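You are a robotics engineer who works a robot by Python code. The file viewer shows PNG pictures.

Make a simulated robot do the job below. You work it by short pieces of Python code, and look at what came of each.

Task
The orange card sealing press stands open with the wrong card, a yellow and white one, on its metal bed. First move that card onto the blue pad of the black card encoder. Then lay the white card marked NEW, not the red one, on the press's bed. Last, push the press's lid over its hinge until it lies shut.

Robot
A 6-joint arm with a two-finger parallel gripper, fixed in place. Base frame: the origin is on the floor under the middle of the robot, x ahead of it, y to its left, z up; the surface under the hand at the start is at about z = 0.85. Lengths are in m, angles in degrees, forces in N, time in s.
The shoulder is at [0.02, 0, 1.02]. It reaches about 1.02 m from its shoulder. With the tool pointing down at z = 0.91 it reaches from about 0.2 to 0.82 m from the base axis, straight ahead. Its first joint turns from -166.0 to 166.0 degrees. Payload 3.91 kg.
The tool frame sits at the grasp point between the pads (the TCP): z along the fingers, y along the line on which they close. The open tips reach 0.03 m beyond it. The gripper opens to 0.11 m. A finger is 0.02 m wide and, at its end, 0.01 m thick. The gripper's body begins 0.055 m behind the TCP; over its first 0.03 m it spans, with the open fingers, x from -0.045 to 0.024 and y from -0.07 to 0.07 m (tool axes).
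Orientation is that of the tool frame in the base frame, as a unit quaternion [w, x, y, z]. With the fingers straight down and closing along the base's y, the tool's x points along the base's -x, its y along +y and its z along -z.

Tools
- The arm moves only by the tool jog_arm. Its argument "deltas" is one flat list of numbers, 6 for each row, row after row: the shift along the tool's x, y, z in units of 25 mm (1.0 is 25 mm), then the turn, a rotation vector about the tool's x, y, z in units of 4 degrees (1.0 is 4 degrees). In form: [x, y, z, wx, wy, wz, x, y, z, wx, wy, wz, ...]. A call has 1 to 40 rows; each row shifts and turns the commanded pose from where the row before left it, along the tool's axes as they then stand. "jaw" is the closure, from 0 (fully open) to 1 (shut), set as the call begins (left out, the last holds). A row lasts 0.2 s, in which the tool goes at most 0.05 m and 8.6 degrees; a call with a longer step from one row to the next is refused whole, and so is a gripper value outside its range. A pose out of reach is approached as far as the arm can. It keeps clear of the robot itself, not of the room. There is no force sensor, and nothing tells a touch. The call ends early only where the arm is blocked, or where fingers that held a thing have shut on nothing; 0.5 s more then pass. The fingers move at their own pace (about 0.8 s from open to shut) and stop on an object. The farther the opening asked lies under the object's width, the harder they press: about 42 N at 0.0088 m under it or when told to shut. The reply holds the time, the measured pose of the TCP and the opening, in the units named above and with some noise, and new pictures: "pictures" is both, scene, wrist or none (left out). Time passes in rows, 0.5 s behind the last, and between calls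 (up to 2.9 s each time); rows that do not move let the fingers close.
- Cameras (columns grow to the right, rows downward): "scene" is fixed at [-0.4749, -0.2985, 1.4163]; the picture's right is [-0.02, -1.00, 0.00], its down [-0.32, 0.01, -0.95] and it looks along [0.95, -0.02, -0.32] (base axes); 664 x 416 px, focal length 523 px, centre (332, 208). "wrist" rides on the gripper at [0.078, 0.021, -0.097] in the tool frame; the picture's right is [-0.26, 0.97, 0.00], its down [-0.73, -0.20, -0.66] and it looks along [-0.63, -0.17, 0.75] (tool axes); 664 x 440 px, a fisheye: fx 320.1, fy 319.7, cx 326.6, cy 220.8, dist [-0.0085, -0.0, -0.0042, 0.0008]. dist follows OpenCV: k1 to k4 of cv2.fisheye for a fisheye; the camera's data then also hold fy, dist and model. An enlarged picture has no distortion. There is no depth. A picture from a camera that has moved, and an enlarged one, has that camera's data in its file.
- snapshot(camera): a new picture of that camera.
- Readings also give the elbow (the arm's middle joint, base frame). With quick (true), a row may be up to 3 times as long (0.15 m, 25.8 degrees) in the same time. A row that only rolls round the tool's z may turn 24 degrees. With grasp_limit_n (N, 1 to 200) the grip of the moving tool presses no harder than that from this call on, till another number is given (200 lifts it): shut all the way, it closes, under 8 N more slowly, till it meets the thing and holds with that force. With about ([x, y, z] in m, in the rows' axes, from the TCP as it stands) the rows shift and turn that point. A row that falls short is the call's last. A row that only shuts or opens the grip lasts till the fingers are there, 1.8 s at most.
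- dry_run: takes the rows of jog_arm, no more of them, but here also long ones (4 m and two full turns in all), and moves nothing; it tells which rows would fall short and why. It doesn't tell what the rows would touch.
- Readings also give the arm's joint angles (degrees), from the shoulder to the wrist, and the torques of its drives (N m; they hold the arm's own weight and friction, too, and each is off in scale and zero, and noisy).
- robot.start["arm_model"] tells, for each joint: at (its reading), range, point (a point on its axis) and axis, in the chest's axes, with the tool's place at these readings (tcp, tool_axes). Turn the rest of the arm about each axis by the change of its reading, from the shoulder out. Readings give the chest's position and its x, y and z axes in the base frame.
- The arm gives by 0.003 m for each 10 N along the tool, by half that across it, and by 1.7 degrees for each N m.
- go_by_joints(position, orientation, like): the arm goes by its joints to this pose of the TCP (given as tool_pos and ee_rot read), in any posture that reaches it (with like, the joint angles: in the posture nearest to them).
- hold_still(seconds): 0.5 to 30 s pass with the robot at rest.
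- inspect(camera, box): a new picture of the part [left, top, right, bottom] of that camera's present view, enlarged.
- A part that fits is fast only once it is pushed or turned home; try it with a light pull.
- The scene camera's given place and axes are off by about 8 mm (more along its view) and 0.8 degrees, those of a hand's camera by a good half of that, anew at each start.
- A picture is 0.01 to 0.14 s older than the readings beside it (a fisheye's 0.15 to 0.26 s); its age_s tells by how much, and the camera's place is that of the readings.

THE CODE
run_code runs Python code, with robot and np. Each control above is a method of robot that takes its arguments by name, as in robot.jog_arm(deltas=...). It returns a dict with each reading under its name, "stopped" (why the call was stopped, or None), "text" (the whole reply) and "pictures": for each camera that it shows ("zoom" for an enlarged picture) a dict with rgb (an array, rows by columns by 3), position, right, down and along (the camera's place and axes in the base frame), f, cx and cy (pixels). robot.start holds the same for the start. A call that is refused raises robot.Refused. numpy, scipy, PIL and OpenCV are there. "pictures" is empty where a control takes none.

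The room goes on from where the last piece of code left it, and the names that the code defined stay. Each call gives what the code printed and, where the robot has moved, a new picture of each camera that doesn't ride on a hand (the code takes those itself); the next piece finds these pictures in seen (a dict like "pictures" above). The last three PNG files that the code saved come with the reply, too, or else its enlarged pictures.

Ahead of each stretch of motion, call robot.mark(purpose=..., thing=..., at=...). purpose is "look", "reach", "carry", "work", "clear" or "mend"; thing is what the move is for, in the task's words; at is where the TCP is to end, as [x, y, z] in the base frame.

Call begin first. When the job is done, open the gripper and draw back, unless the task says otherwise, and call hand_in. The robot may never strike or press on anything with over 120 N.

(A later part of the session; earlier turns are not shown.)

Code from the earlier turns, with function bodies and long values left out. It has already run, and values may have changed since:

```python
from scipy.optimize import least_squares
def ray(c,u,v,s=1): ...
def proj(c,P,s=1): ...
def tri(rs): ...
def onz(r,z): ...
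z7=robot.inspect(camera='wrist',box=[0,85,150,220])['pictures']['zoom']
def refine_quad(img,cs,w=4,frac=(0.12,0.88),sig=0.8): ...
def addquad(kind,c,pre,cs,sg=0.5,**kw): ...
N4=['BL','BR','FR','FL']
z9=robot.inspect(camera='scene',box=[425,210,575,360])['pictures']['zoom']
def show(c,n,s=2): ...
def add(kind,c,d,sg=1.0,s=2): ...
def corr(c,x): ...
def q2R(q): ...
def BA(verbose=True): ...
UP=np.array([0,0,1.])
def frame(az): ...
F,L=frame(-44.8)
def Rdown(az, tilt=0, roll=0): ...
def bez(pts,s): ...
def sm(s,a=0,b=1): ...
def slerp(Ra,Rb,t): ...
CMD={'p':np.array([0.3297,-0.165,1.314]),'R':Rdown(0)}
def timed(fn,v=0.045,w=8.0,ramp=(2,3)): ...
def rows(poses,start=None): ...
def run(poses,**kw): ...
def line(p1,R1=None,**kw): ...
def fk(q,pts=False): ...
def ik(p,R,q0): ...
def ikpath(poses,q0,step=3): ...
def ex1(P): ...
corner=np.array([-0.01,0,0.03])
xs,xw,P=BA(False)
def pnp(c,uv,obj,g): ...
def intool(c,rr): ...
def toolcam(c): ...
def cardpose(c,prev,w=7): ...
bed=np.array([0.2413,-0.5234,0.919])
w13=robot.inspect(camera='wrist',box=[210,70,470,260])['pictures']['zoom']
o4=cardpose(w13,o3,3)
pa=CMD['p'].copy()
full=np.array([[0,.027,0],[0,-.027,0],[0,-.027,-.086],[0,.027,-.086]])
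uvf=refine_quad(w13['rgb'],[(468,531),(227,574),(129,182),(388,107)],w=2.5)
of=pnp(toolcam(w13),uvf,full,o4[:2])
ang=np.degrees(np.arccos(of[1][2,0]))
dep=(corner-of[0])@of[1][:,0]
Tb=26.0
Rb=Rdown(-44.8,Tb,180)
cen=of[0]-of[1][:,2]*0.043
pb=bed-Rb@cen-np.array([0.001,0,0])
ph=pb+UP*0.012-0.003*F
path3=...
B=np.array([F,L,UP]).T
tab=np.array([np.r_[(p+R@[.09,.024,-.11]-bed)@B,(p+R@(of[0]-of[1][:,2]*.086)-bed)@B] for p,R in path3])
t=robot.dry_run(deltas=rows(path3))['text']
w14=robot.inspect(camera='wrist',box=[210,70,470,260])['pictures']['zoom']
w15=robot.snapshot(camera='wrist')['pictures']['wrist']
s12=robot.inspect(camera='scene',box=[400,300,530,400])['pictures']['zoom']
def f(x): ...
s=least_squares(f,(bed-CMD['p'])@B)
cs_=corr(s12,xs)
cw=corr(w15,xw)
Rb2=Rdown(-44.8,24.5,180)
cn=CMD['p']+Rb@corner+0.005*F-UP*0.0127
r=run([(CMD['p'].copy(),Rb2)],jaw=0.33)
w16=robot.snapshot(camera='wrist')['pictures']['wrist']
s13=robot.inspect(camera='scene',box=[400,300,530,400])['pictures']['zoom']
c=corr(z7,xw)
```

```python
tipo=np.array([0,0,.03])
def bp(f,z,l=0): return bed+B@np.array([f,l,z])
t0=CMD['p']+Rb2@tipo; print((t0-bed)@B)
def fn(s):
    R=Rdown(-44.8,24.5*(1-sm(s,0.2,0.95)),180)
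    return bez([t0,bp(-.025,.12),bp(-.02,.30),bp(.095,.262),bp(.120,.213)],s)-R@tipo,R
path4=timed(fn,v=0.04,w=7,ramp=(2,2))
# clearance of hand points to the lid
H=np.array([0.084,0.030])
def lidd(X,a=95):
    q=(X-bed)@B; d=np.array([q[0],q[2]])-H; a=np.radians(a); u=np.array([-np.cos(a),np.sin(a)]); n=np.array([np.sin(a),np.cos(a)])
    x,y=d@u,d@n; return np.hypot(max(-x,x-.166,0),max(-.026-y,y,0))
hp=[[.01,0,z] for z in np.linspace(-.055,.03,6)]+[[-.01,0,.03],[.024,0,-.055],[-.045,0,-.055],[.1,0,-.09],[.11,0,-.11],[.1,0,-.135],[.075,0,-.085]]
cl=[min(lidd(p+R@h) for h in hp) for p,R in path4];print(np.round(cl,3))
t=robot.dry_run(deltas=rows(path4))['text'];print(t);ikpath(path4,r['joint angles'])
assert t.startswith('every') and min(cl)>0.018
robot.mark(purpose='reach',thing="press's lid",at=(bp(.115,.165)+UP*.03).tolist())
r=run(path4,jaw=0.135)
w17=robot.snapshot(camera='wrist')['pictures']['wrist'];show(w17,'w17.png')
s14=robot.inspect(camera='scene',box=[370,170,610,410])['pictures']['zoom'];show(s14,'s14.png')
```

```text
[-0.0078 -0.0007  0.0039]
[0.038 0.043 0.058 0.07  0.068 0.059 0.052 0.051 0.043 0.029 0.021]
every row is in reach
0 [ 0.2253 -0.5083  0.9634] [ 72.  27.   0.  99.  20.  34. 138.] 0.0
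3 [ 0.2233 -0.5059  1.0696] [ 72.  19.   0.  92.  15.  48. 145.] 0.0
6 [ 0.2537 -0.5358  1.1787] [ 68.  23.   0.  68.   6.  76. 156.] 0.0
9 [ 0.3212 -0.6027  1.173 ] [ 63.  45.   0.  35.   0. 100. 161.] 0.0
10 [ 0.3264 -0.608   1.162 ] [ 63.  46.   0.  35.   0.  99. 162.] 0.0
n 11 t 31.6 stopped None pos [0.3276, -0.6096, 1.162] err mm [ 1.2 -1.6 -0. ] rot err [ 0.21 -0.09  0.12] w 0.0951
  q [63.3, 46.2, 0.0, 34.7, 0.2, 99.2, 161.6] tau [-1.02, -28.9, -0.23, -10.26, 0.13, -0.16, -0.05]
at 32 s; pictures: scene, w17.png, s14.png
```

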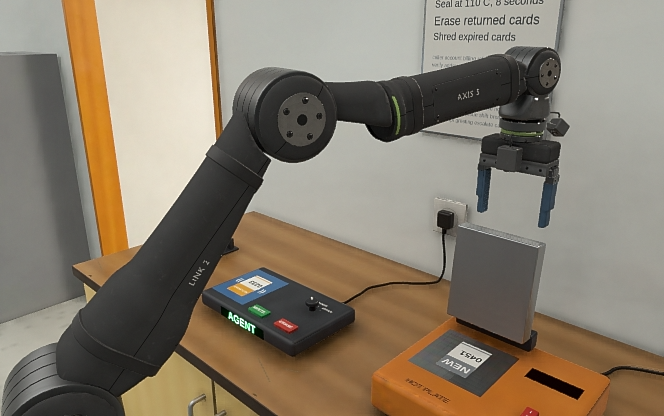

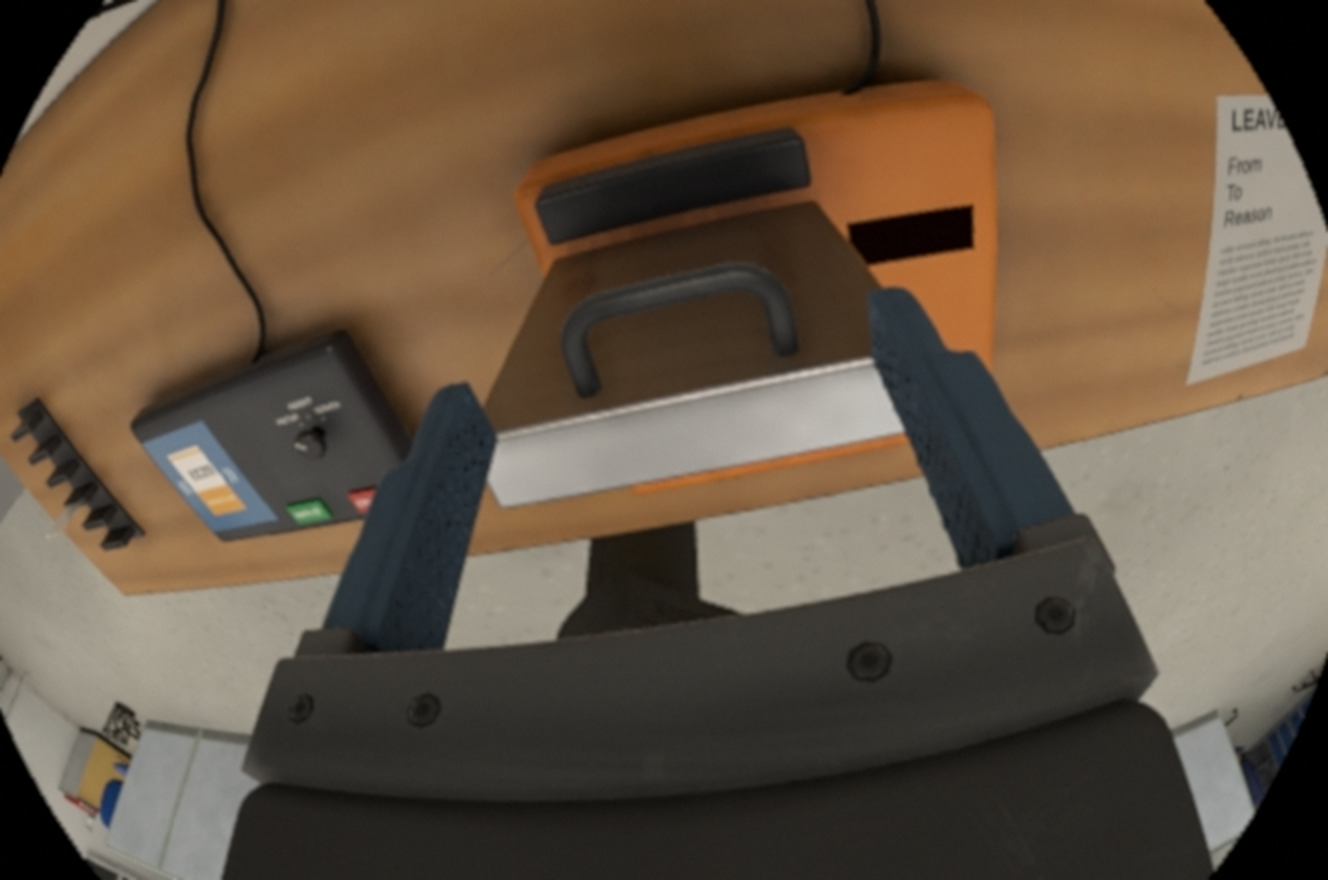

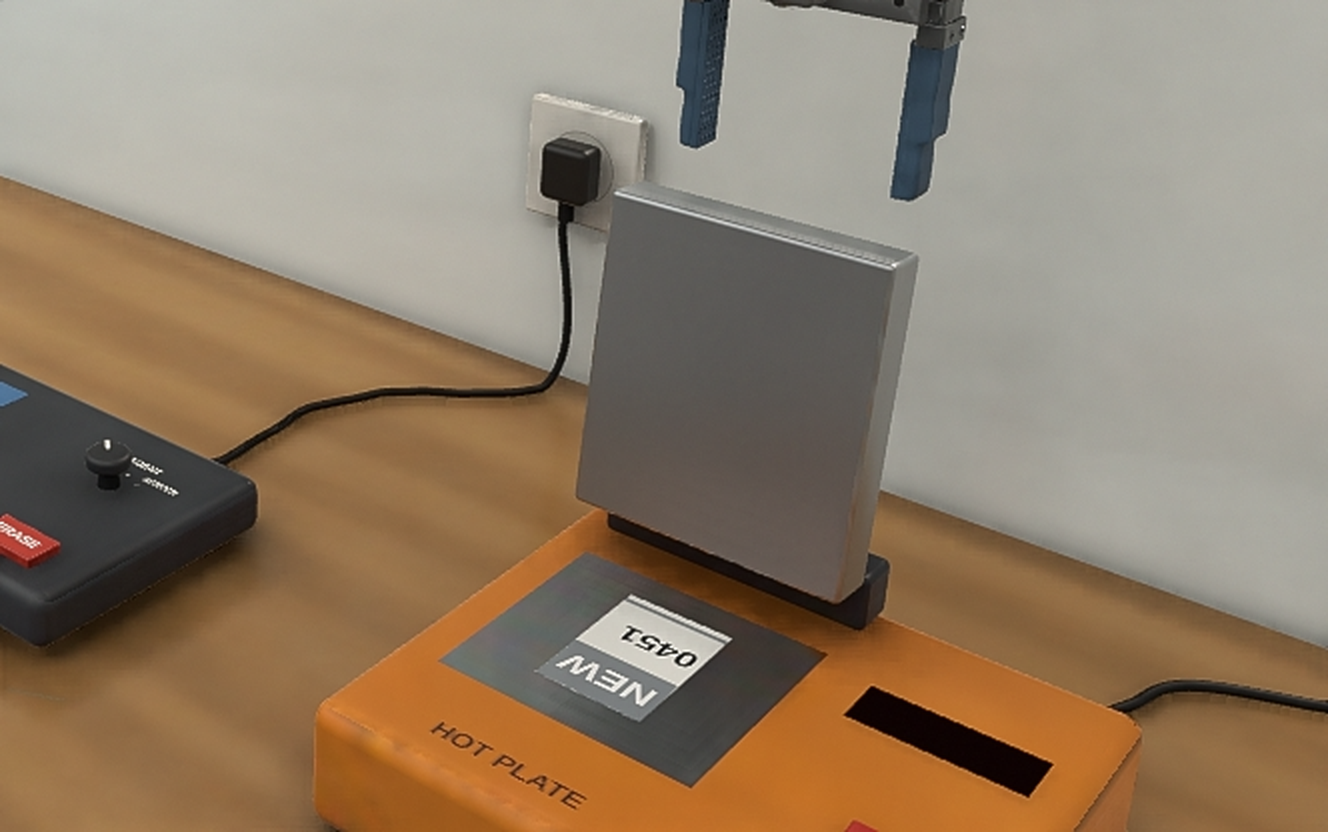

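```python
cs_=corr(z9,xs);cw=corr(w17,xw)
for n,a,b in [('blk TBR',(872,676),(803,138)),('blk TFR',(836,703),(811,186)),('lid BBR',(832,712),(816,201)),('lid TFL',(432,86),(502,506))]:
    X,e=tri([ray(cs_,*a,2),ray(cw,*b,2)]);print(n,(X-bed)@B-[0,0,.0026],np.array(e))
def onL(rr,l):
    o,d=rr; return o+d*((bed@L+l)-o@L)/(d@L)
for n,a,l in [('blk TBR',(872,676),-.066),('blk TFR',(836,703),-.066),('blk BFR',(828,788),-.066),('blk BBR',(865,756),-.066),('lid BBR',(832,712),-.07),('lid BFR',(788,746),-.07),('lid TFR',(878,206),-.07),('lid TBR',(921,185),-.07)]:
    print(n,(onL(ray(cs_,*a,2),l)-bed)@B-[0,0,.0026])
for u in [(587,393),(787,352),(563,335),(790,295),(660,275)]:
    print((onz(ray(cw,*u,2),bed[2]+.178)-bed)@B)
w18=robot.inspect(camera='wrist',box=[230,40,470,260])['pictures']['zoom'];show(w18,'w18.png')
s15=robot.inspect(camera='scene',box=[490,310,560,365])['pictures']['zoom'];show(s15,'s15.png')
```

```text
blk TBR [ 0.115  -0.069   0.0294] [0.0007 0.0007]
blk TFR [ 0.09   -0.0685  0.0316] [0.0008 0.0008]
lid BBR [ 0.0822 -0.07    0.033 ] [0.0013 0.0013]
lid TFL [0.0698 0.0678 0.1962] [0.0003 0.0003]
blk TBR [ 0.126 -0.066  0.023]
blk TFR [ 0.0994 -0.066   0.0259]
blk BFR [ 0.1026 -0.066  -0.0052]
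blk BBR [ 0.1299 -0.066  -0.0072]
lid BBR [ 0.0861 -0.07    0.0308]
lid BFR [ 0.0558 -0.07    0.0338]
lid TFR [ 0.0681 -0.07    0.1974]
lid TBR [ 0.0978 -0.07    0.1945]
[0.0916 0.0328 0.178 ]
[ 0.0913 -0.0305  0.178 ]
[0.1138 0.033  0.178 ]
[ 0.1105 -0.0342  0.178 ]
[0.1253 0.0003 0.178 ]
at 32 s; pictures: w18.png, s15.png
```

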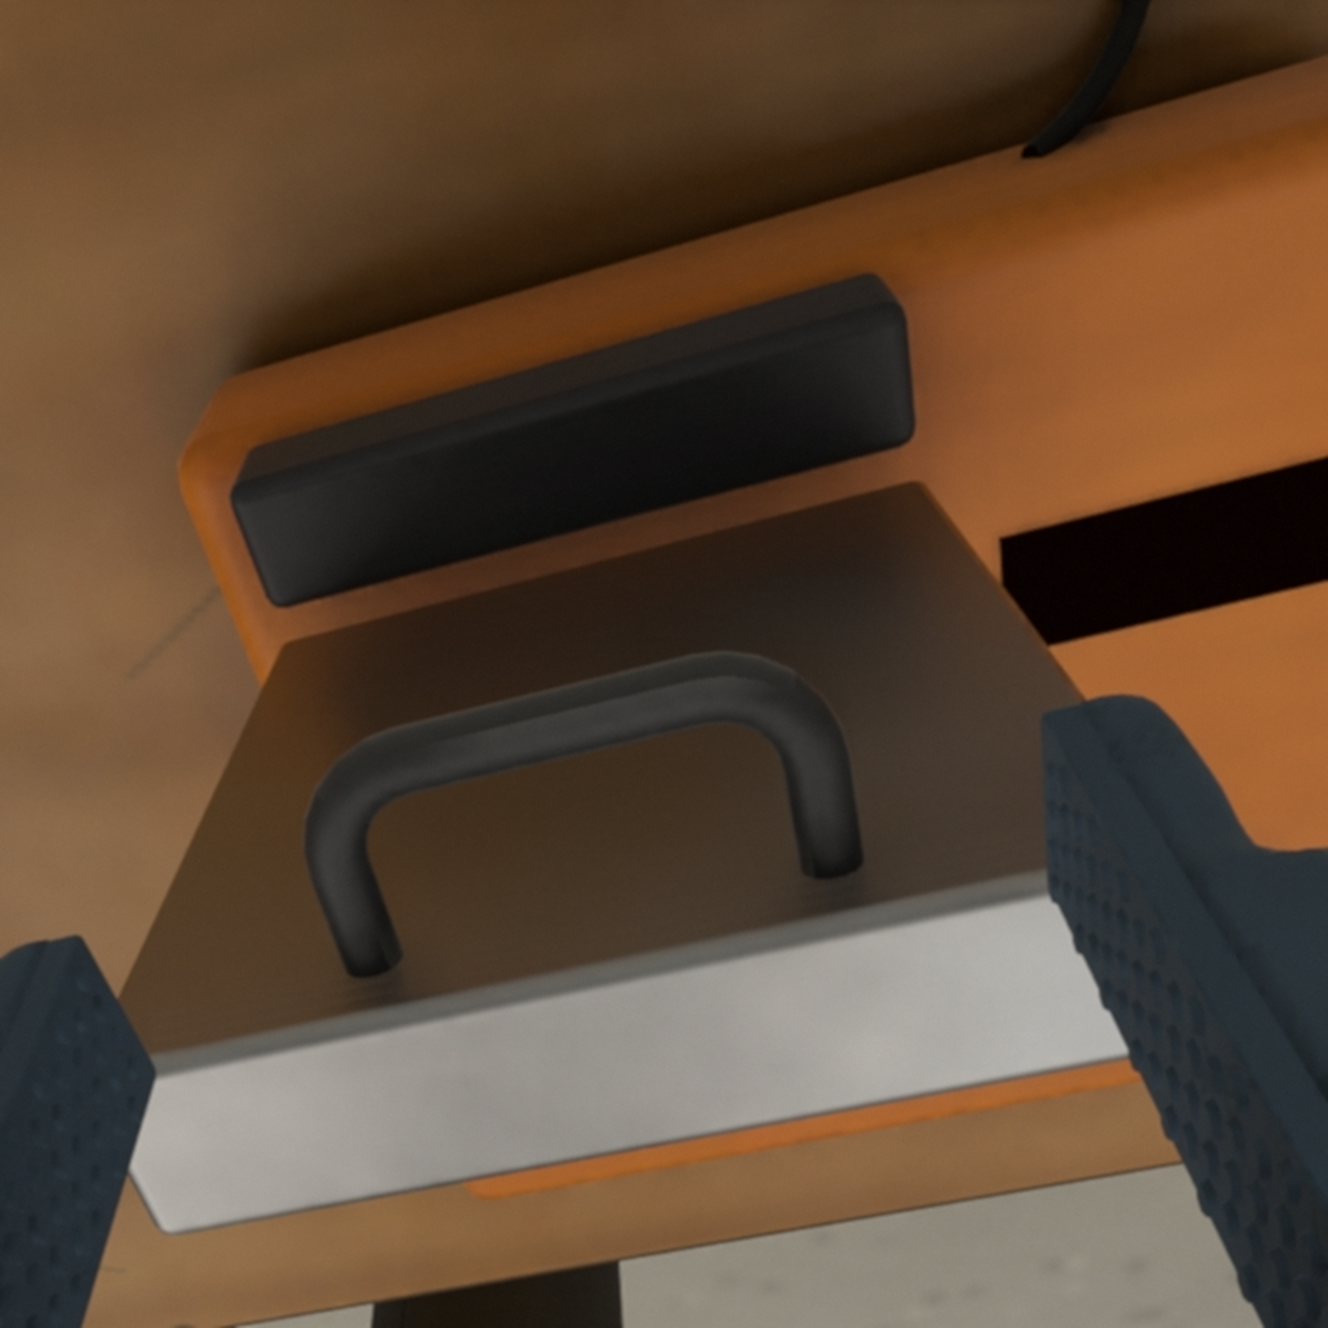

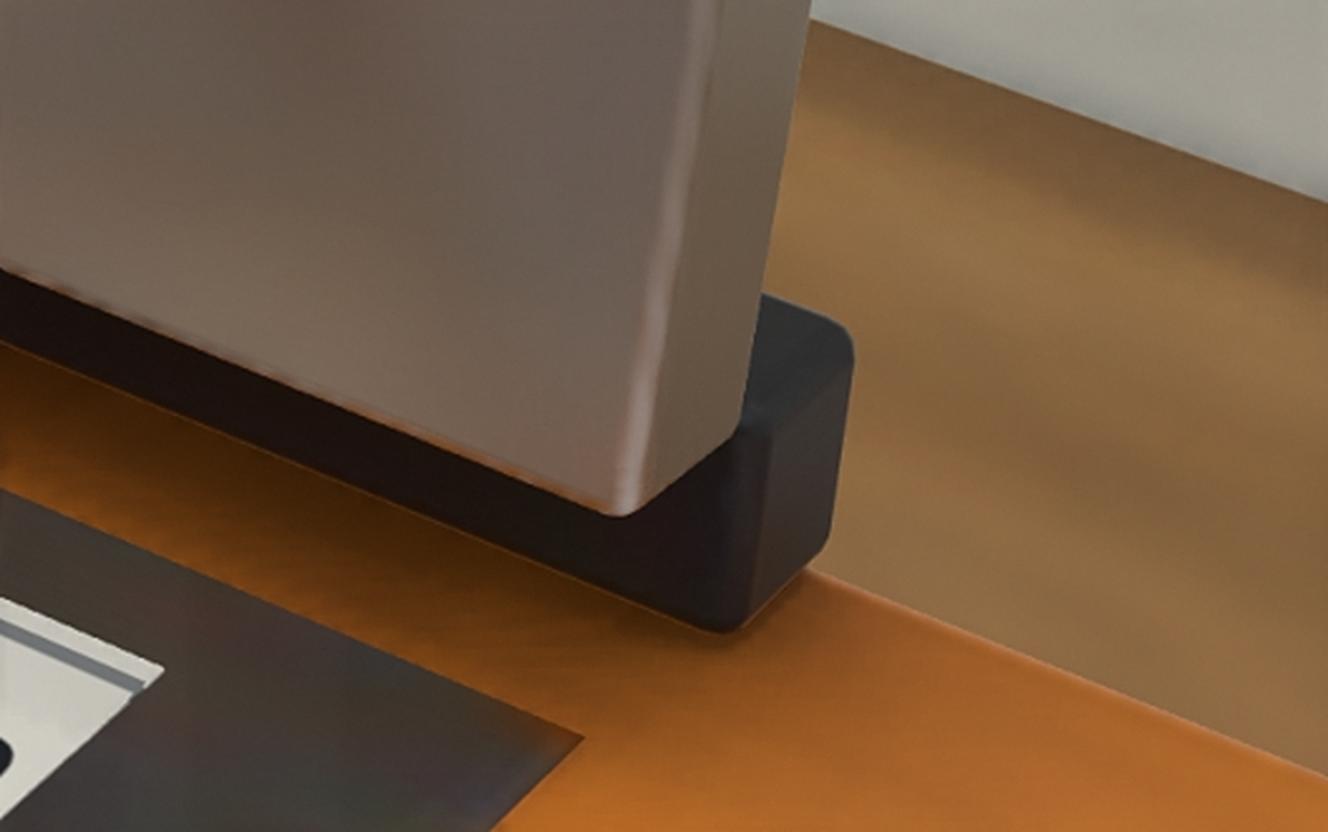

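```python
Rv=Rdown(-44.8,0,180); H=np.array([0.085,0.030]); rho=0.135
def arc(a):
    a=np.radians(a); return bp(H[0]-rho*np.cos(a)+0.01,H[1]+rho*np.sin(a)+0.03)
pa=CMD['p'].copy()
dip=timed(lambda s:(bez([pa,bp(.122,.200),bp(.120,.194),arc(94)],s),Rv),v=0.02,ramp=(1,1))
sw=timed(lambda s:(arc(94-54*s),Rv),v=0.018,ramp=(1,1))
t=robot.dry_run(deltas=rows(dip+sw))['text'];print(t); assert t.startswith('every')
robot.mark(purpose='work',thing="press's lid",at=arc(0).tolist())
r=run(dip+sw)
w19=robot.snapshot(camera='wrist')['pictures']['wrist'];show(w19,'w19.png')
s16=robot.inspect(camera='scene',box=[370,230,610,410])['pictures']['zoom'];show(s16,'s16.png')
```

```text
every row is in reach
n 13 t 34.6 stopped None pos [0.2364, -0.5172, 1.0669] err mm [1.1 0.3 1.1] rot err [0.15 0.06 0.12] w 0.0948
  q [67.3, 29.7, 0.0, 74.8, 0.1, 75.6, 157.5] tau [0.44, -22.07, -0.35, -8.87, -0.02, 0.1, -0.08]
at 35 s; pictures: scene, w19.png, s16.png
```

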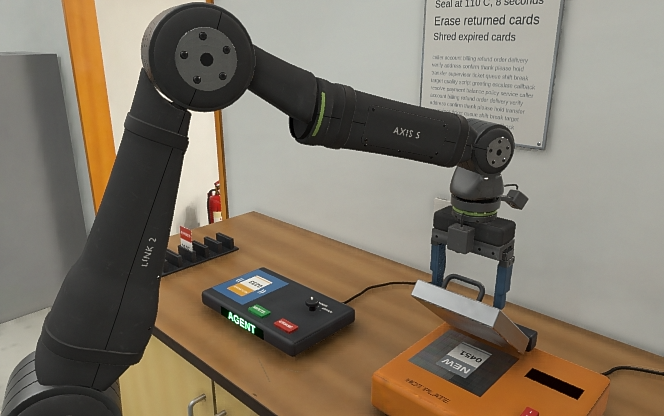

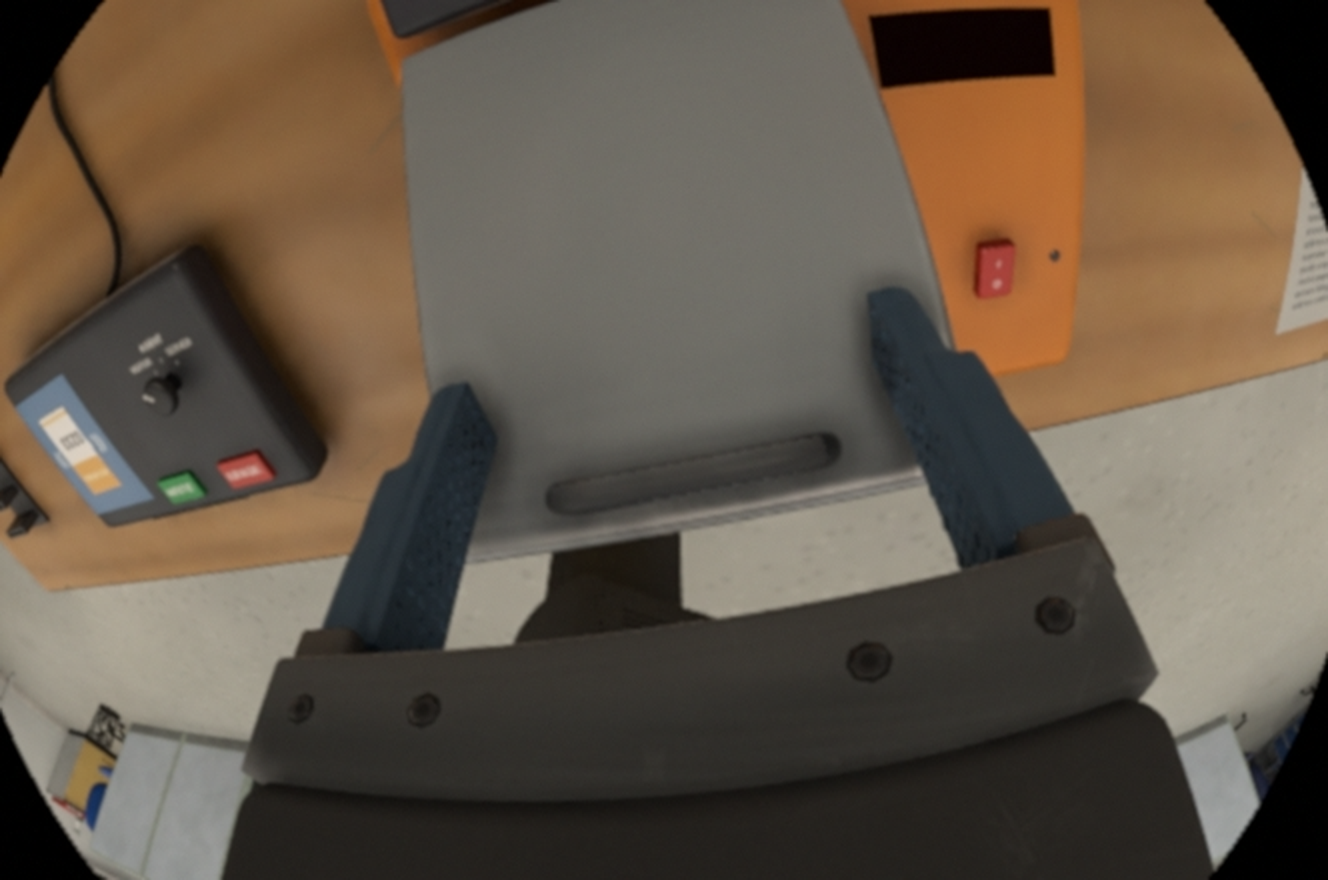

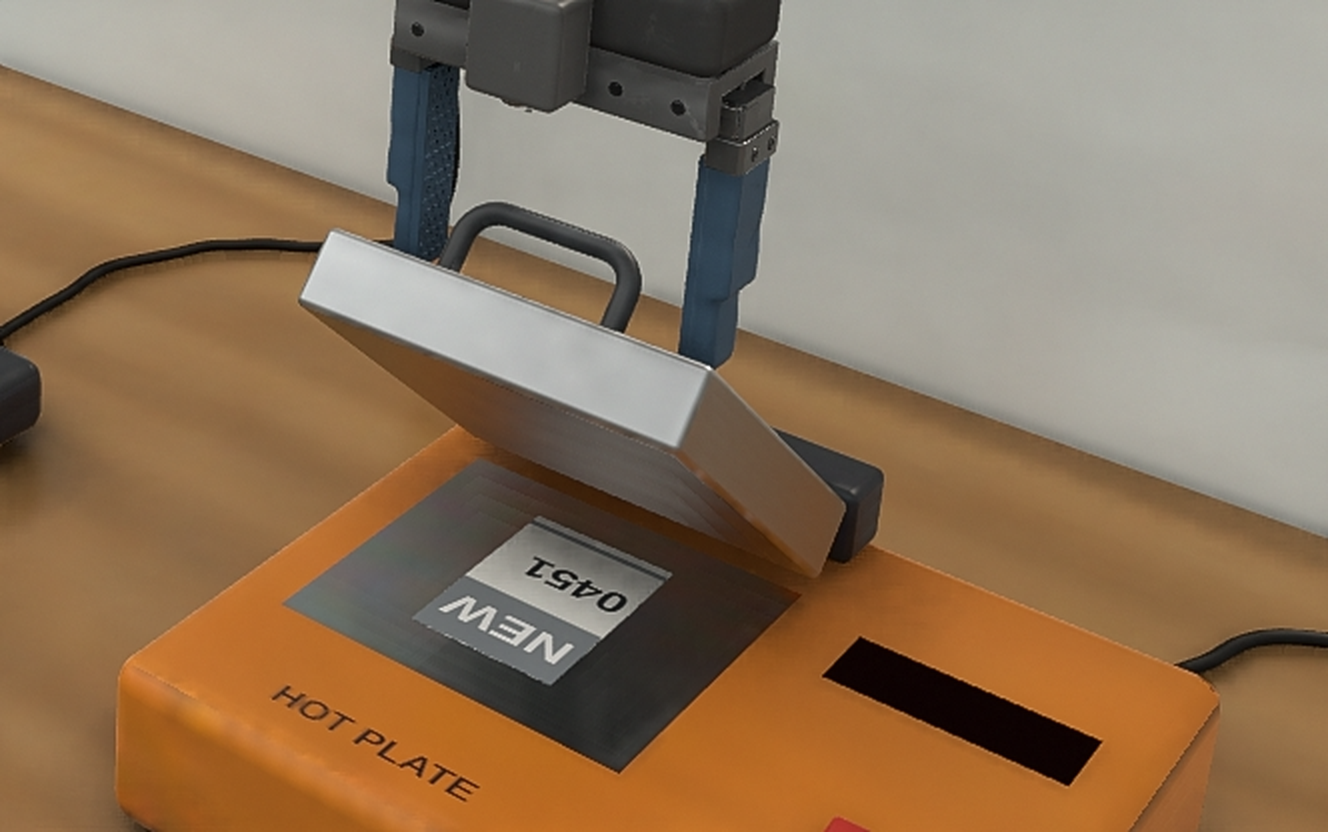

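```python
c=corr(s16,xs)
now=np.array([((onL(ray(c,*a,2),-.07)-bed)@B-[0,0,.0026])[[0,2]] for a in [(846,506),(818,578),(679,449),(711,367)]])
was=np.array([[.0861,.0308],[.0558,.0338],[.0681,.1974],[.0978,.1945]])
def rot2(X,h,a): return h+(X-h)@np.array([[np.cos(a),np.sin(a)],[-np.sin(a),np.cos(a)]])
s=least_squares(lambda x:(rot2(was,x[:2],x[2])-now).ravel(),[.085,.03,1.]);print(now,s.x,np.degrees(s.x[2]),s.fun)
shut=rot2(was,s.x[:2],np.radians(94.3));print(shut)
assert abs(shut[3,1]-.031)<.003
r=run(timed(lambda s:(arc(40-40.3*s),Rv),v=0.018,ramp=(1,3)))
w20=robot.snapshot(camera='wrist')['pictures']['wrist'];show(w20,'w20.png',1)
s17=robot.inspect(camera='scene',box=[385,300,555,410])['pictures']['zoom'];show(s17,'s17.png')
```

```text
[[ 0.0829  0.0302]
 [ 0.066   0.0091]
 [-0.0583  0.1165]
 [-0.0424  0.1377]] [0.0848 0.0295 0.9355] 53.59887348452536 [ 0.0016  0.0011 -0.0018 -0.0004 -0.0019 -0.0008  0.0021  0.0002]
[[ 0.0834  0.0307]
 [ 0.0827  0.0002]
 [-0.0813  0.0002]
 [-0.0807  0.0301]]
n 8 t 36.6 stopped None pos [0.2142, -0.4948, 0.9814] err mm [1.3 0.4 3.1] rot err [0.   0.   0.12] w 0.0946
  q [68.6, 30.9, 0.0, 86.4, 0.0, 62.7, 156.3] tau [-0.67, -16.56, -0.28, -7.26, 0.04, -0.38, -0.09]
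at 37 s; pictures: scene, w20.png, s17.png
```

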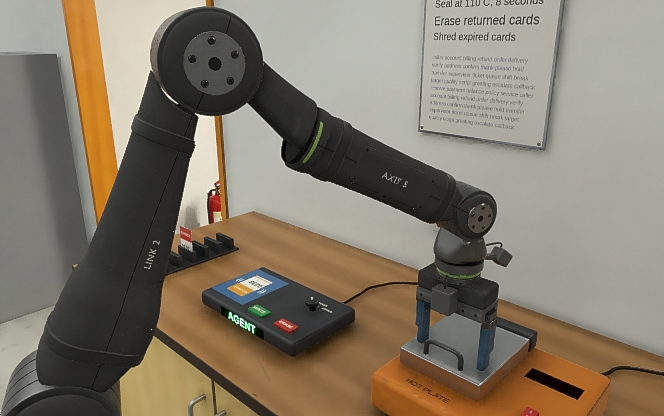

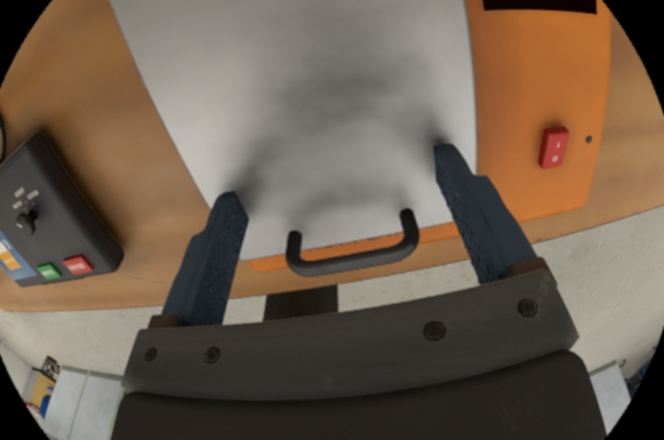

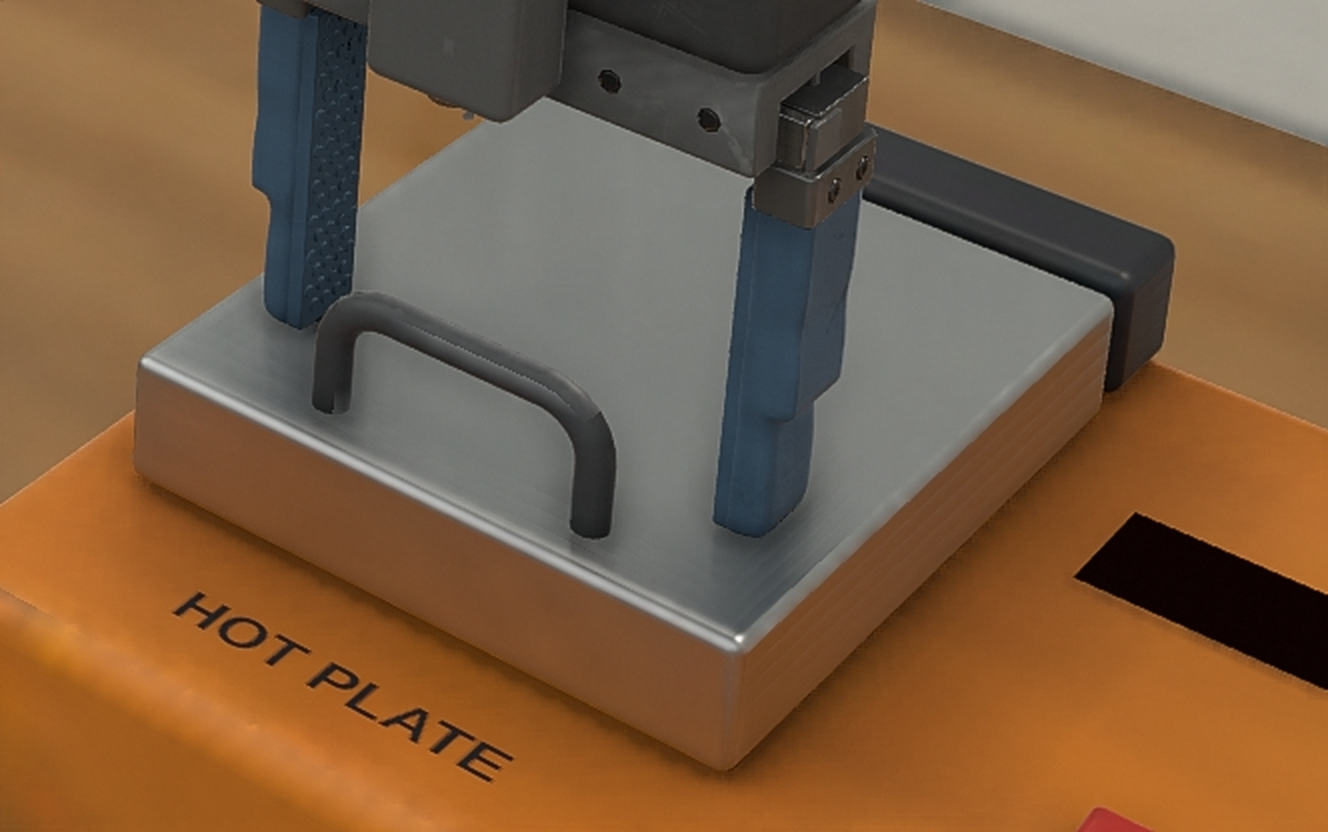

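```python
pa=CMD['p'].copy(); end=pa+UP*0.14-0.04*F
robot.mark(purpose='clear',thing="press's lid",at=end.tolist())
r=run(timed(lambda s:(bez([pa,pa+UP*0.09,end],s),Rv),v=0.04,ramp=(1,2)),jaw=0.0)
s18=robot.inspect(camera='scene',box=[385,300,555,410])['pictures']['zoom'];show(s18,'s18.png')
s19=robot.inspect(camera='scene',box=[135,215,365,365])['pictures']['zoom'];show(s19,'s19.png')
w21=robot.snapshot(camera='wrist')['pictures']['wrist'];show(w21,'w21.png')
c=corr(s17,xs)
print([((onL(ray(c,*a,2),-.07)-bed)@B-[0,0,.0026])[[0,2]] for a in [(1113,300),(1101,410),(729,772),(738,640)]])
```

```text
n 6 t 38.2 stopped None pos [0.1839, -0.4664, 1.1187] err mm [-0.6  0.6  0.4] rot err [0.04 0.11 0.12] w 0.1096
  q [70.6, 18.8, 0.0, 82.0, 0.0, 79.2, 154.3] tau [-1.45, -16.81, -0.41, -10.55, -0.07, -0.05, -0.03]
[array([0.0829, 0.0298]), array([0.0848, 0.0013]), array([-0.079 ,  0.0032]), array([-0.0812,  0.0342])]
at 38 s; pictures: scene, s18.png, s19.png, w21.png
```

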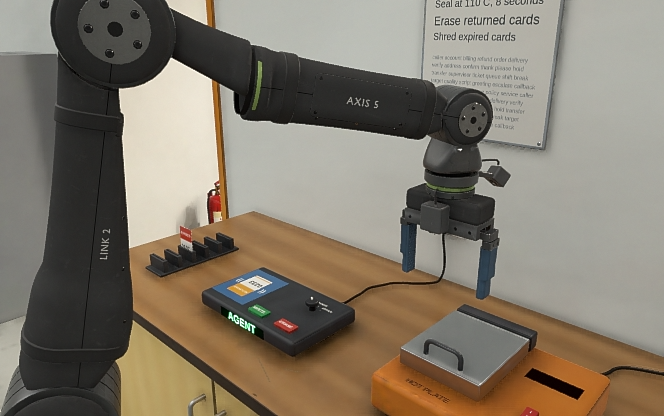

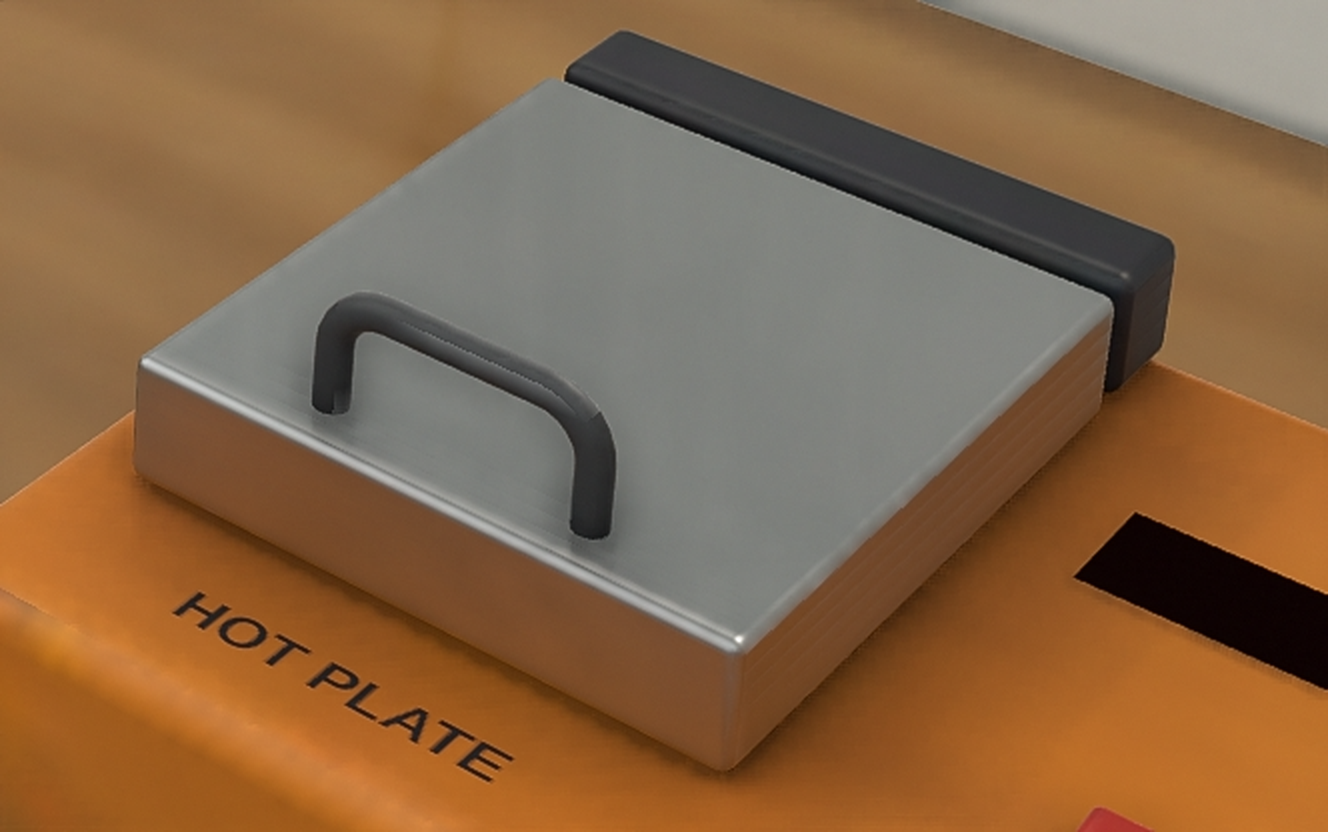

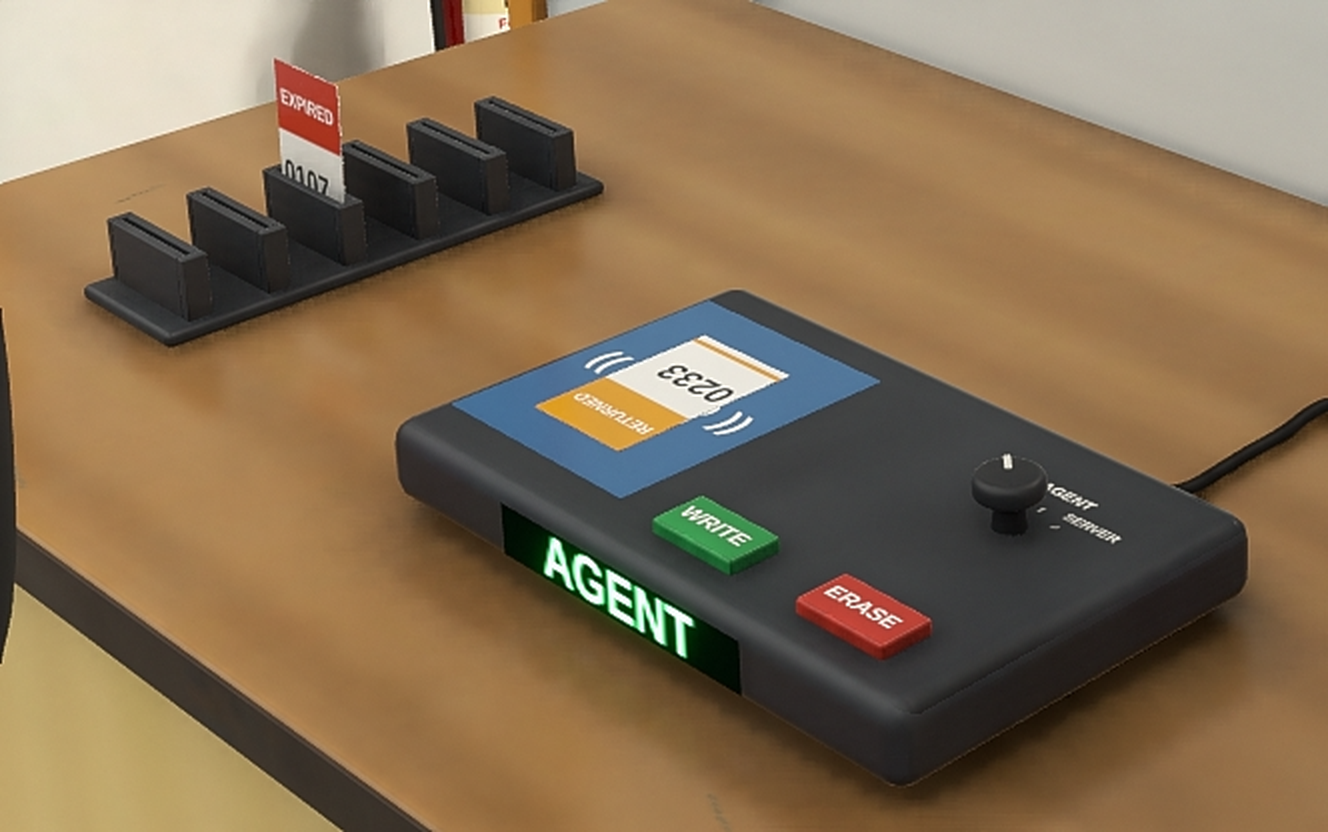

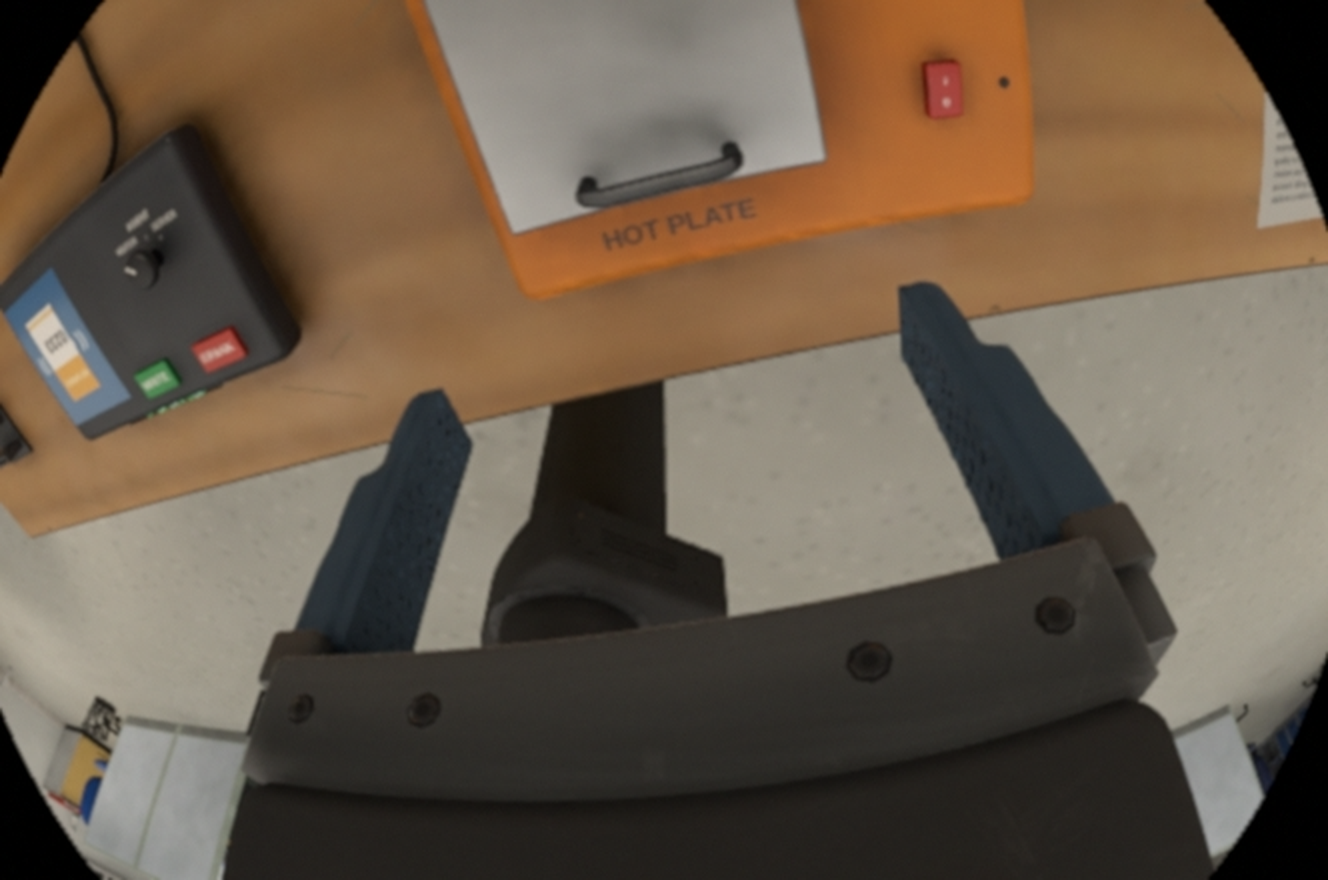

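Request:
hand_in()

```text
Handed in.
```

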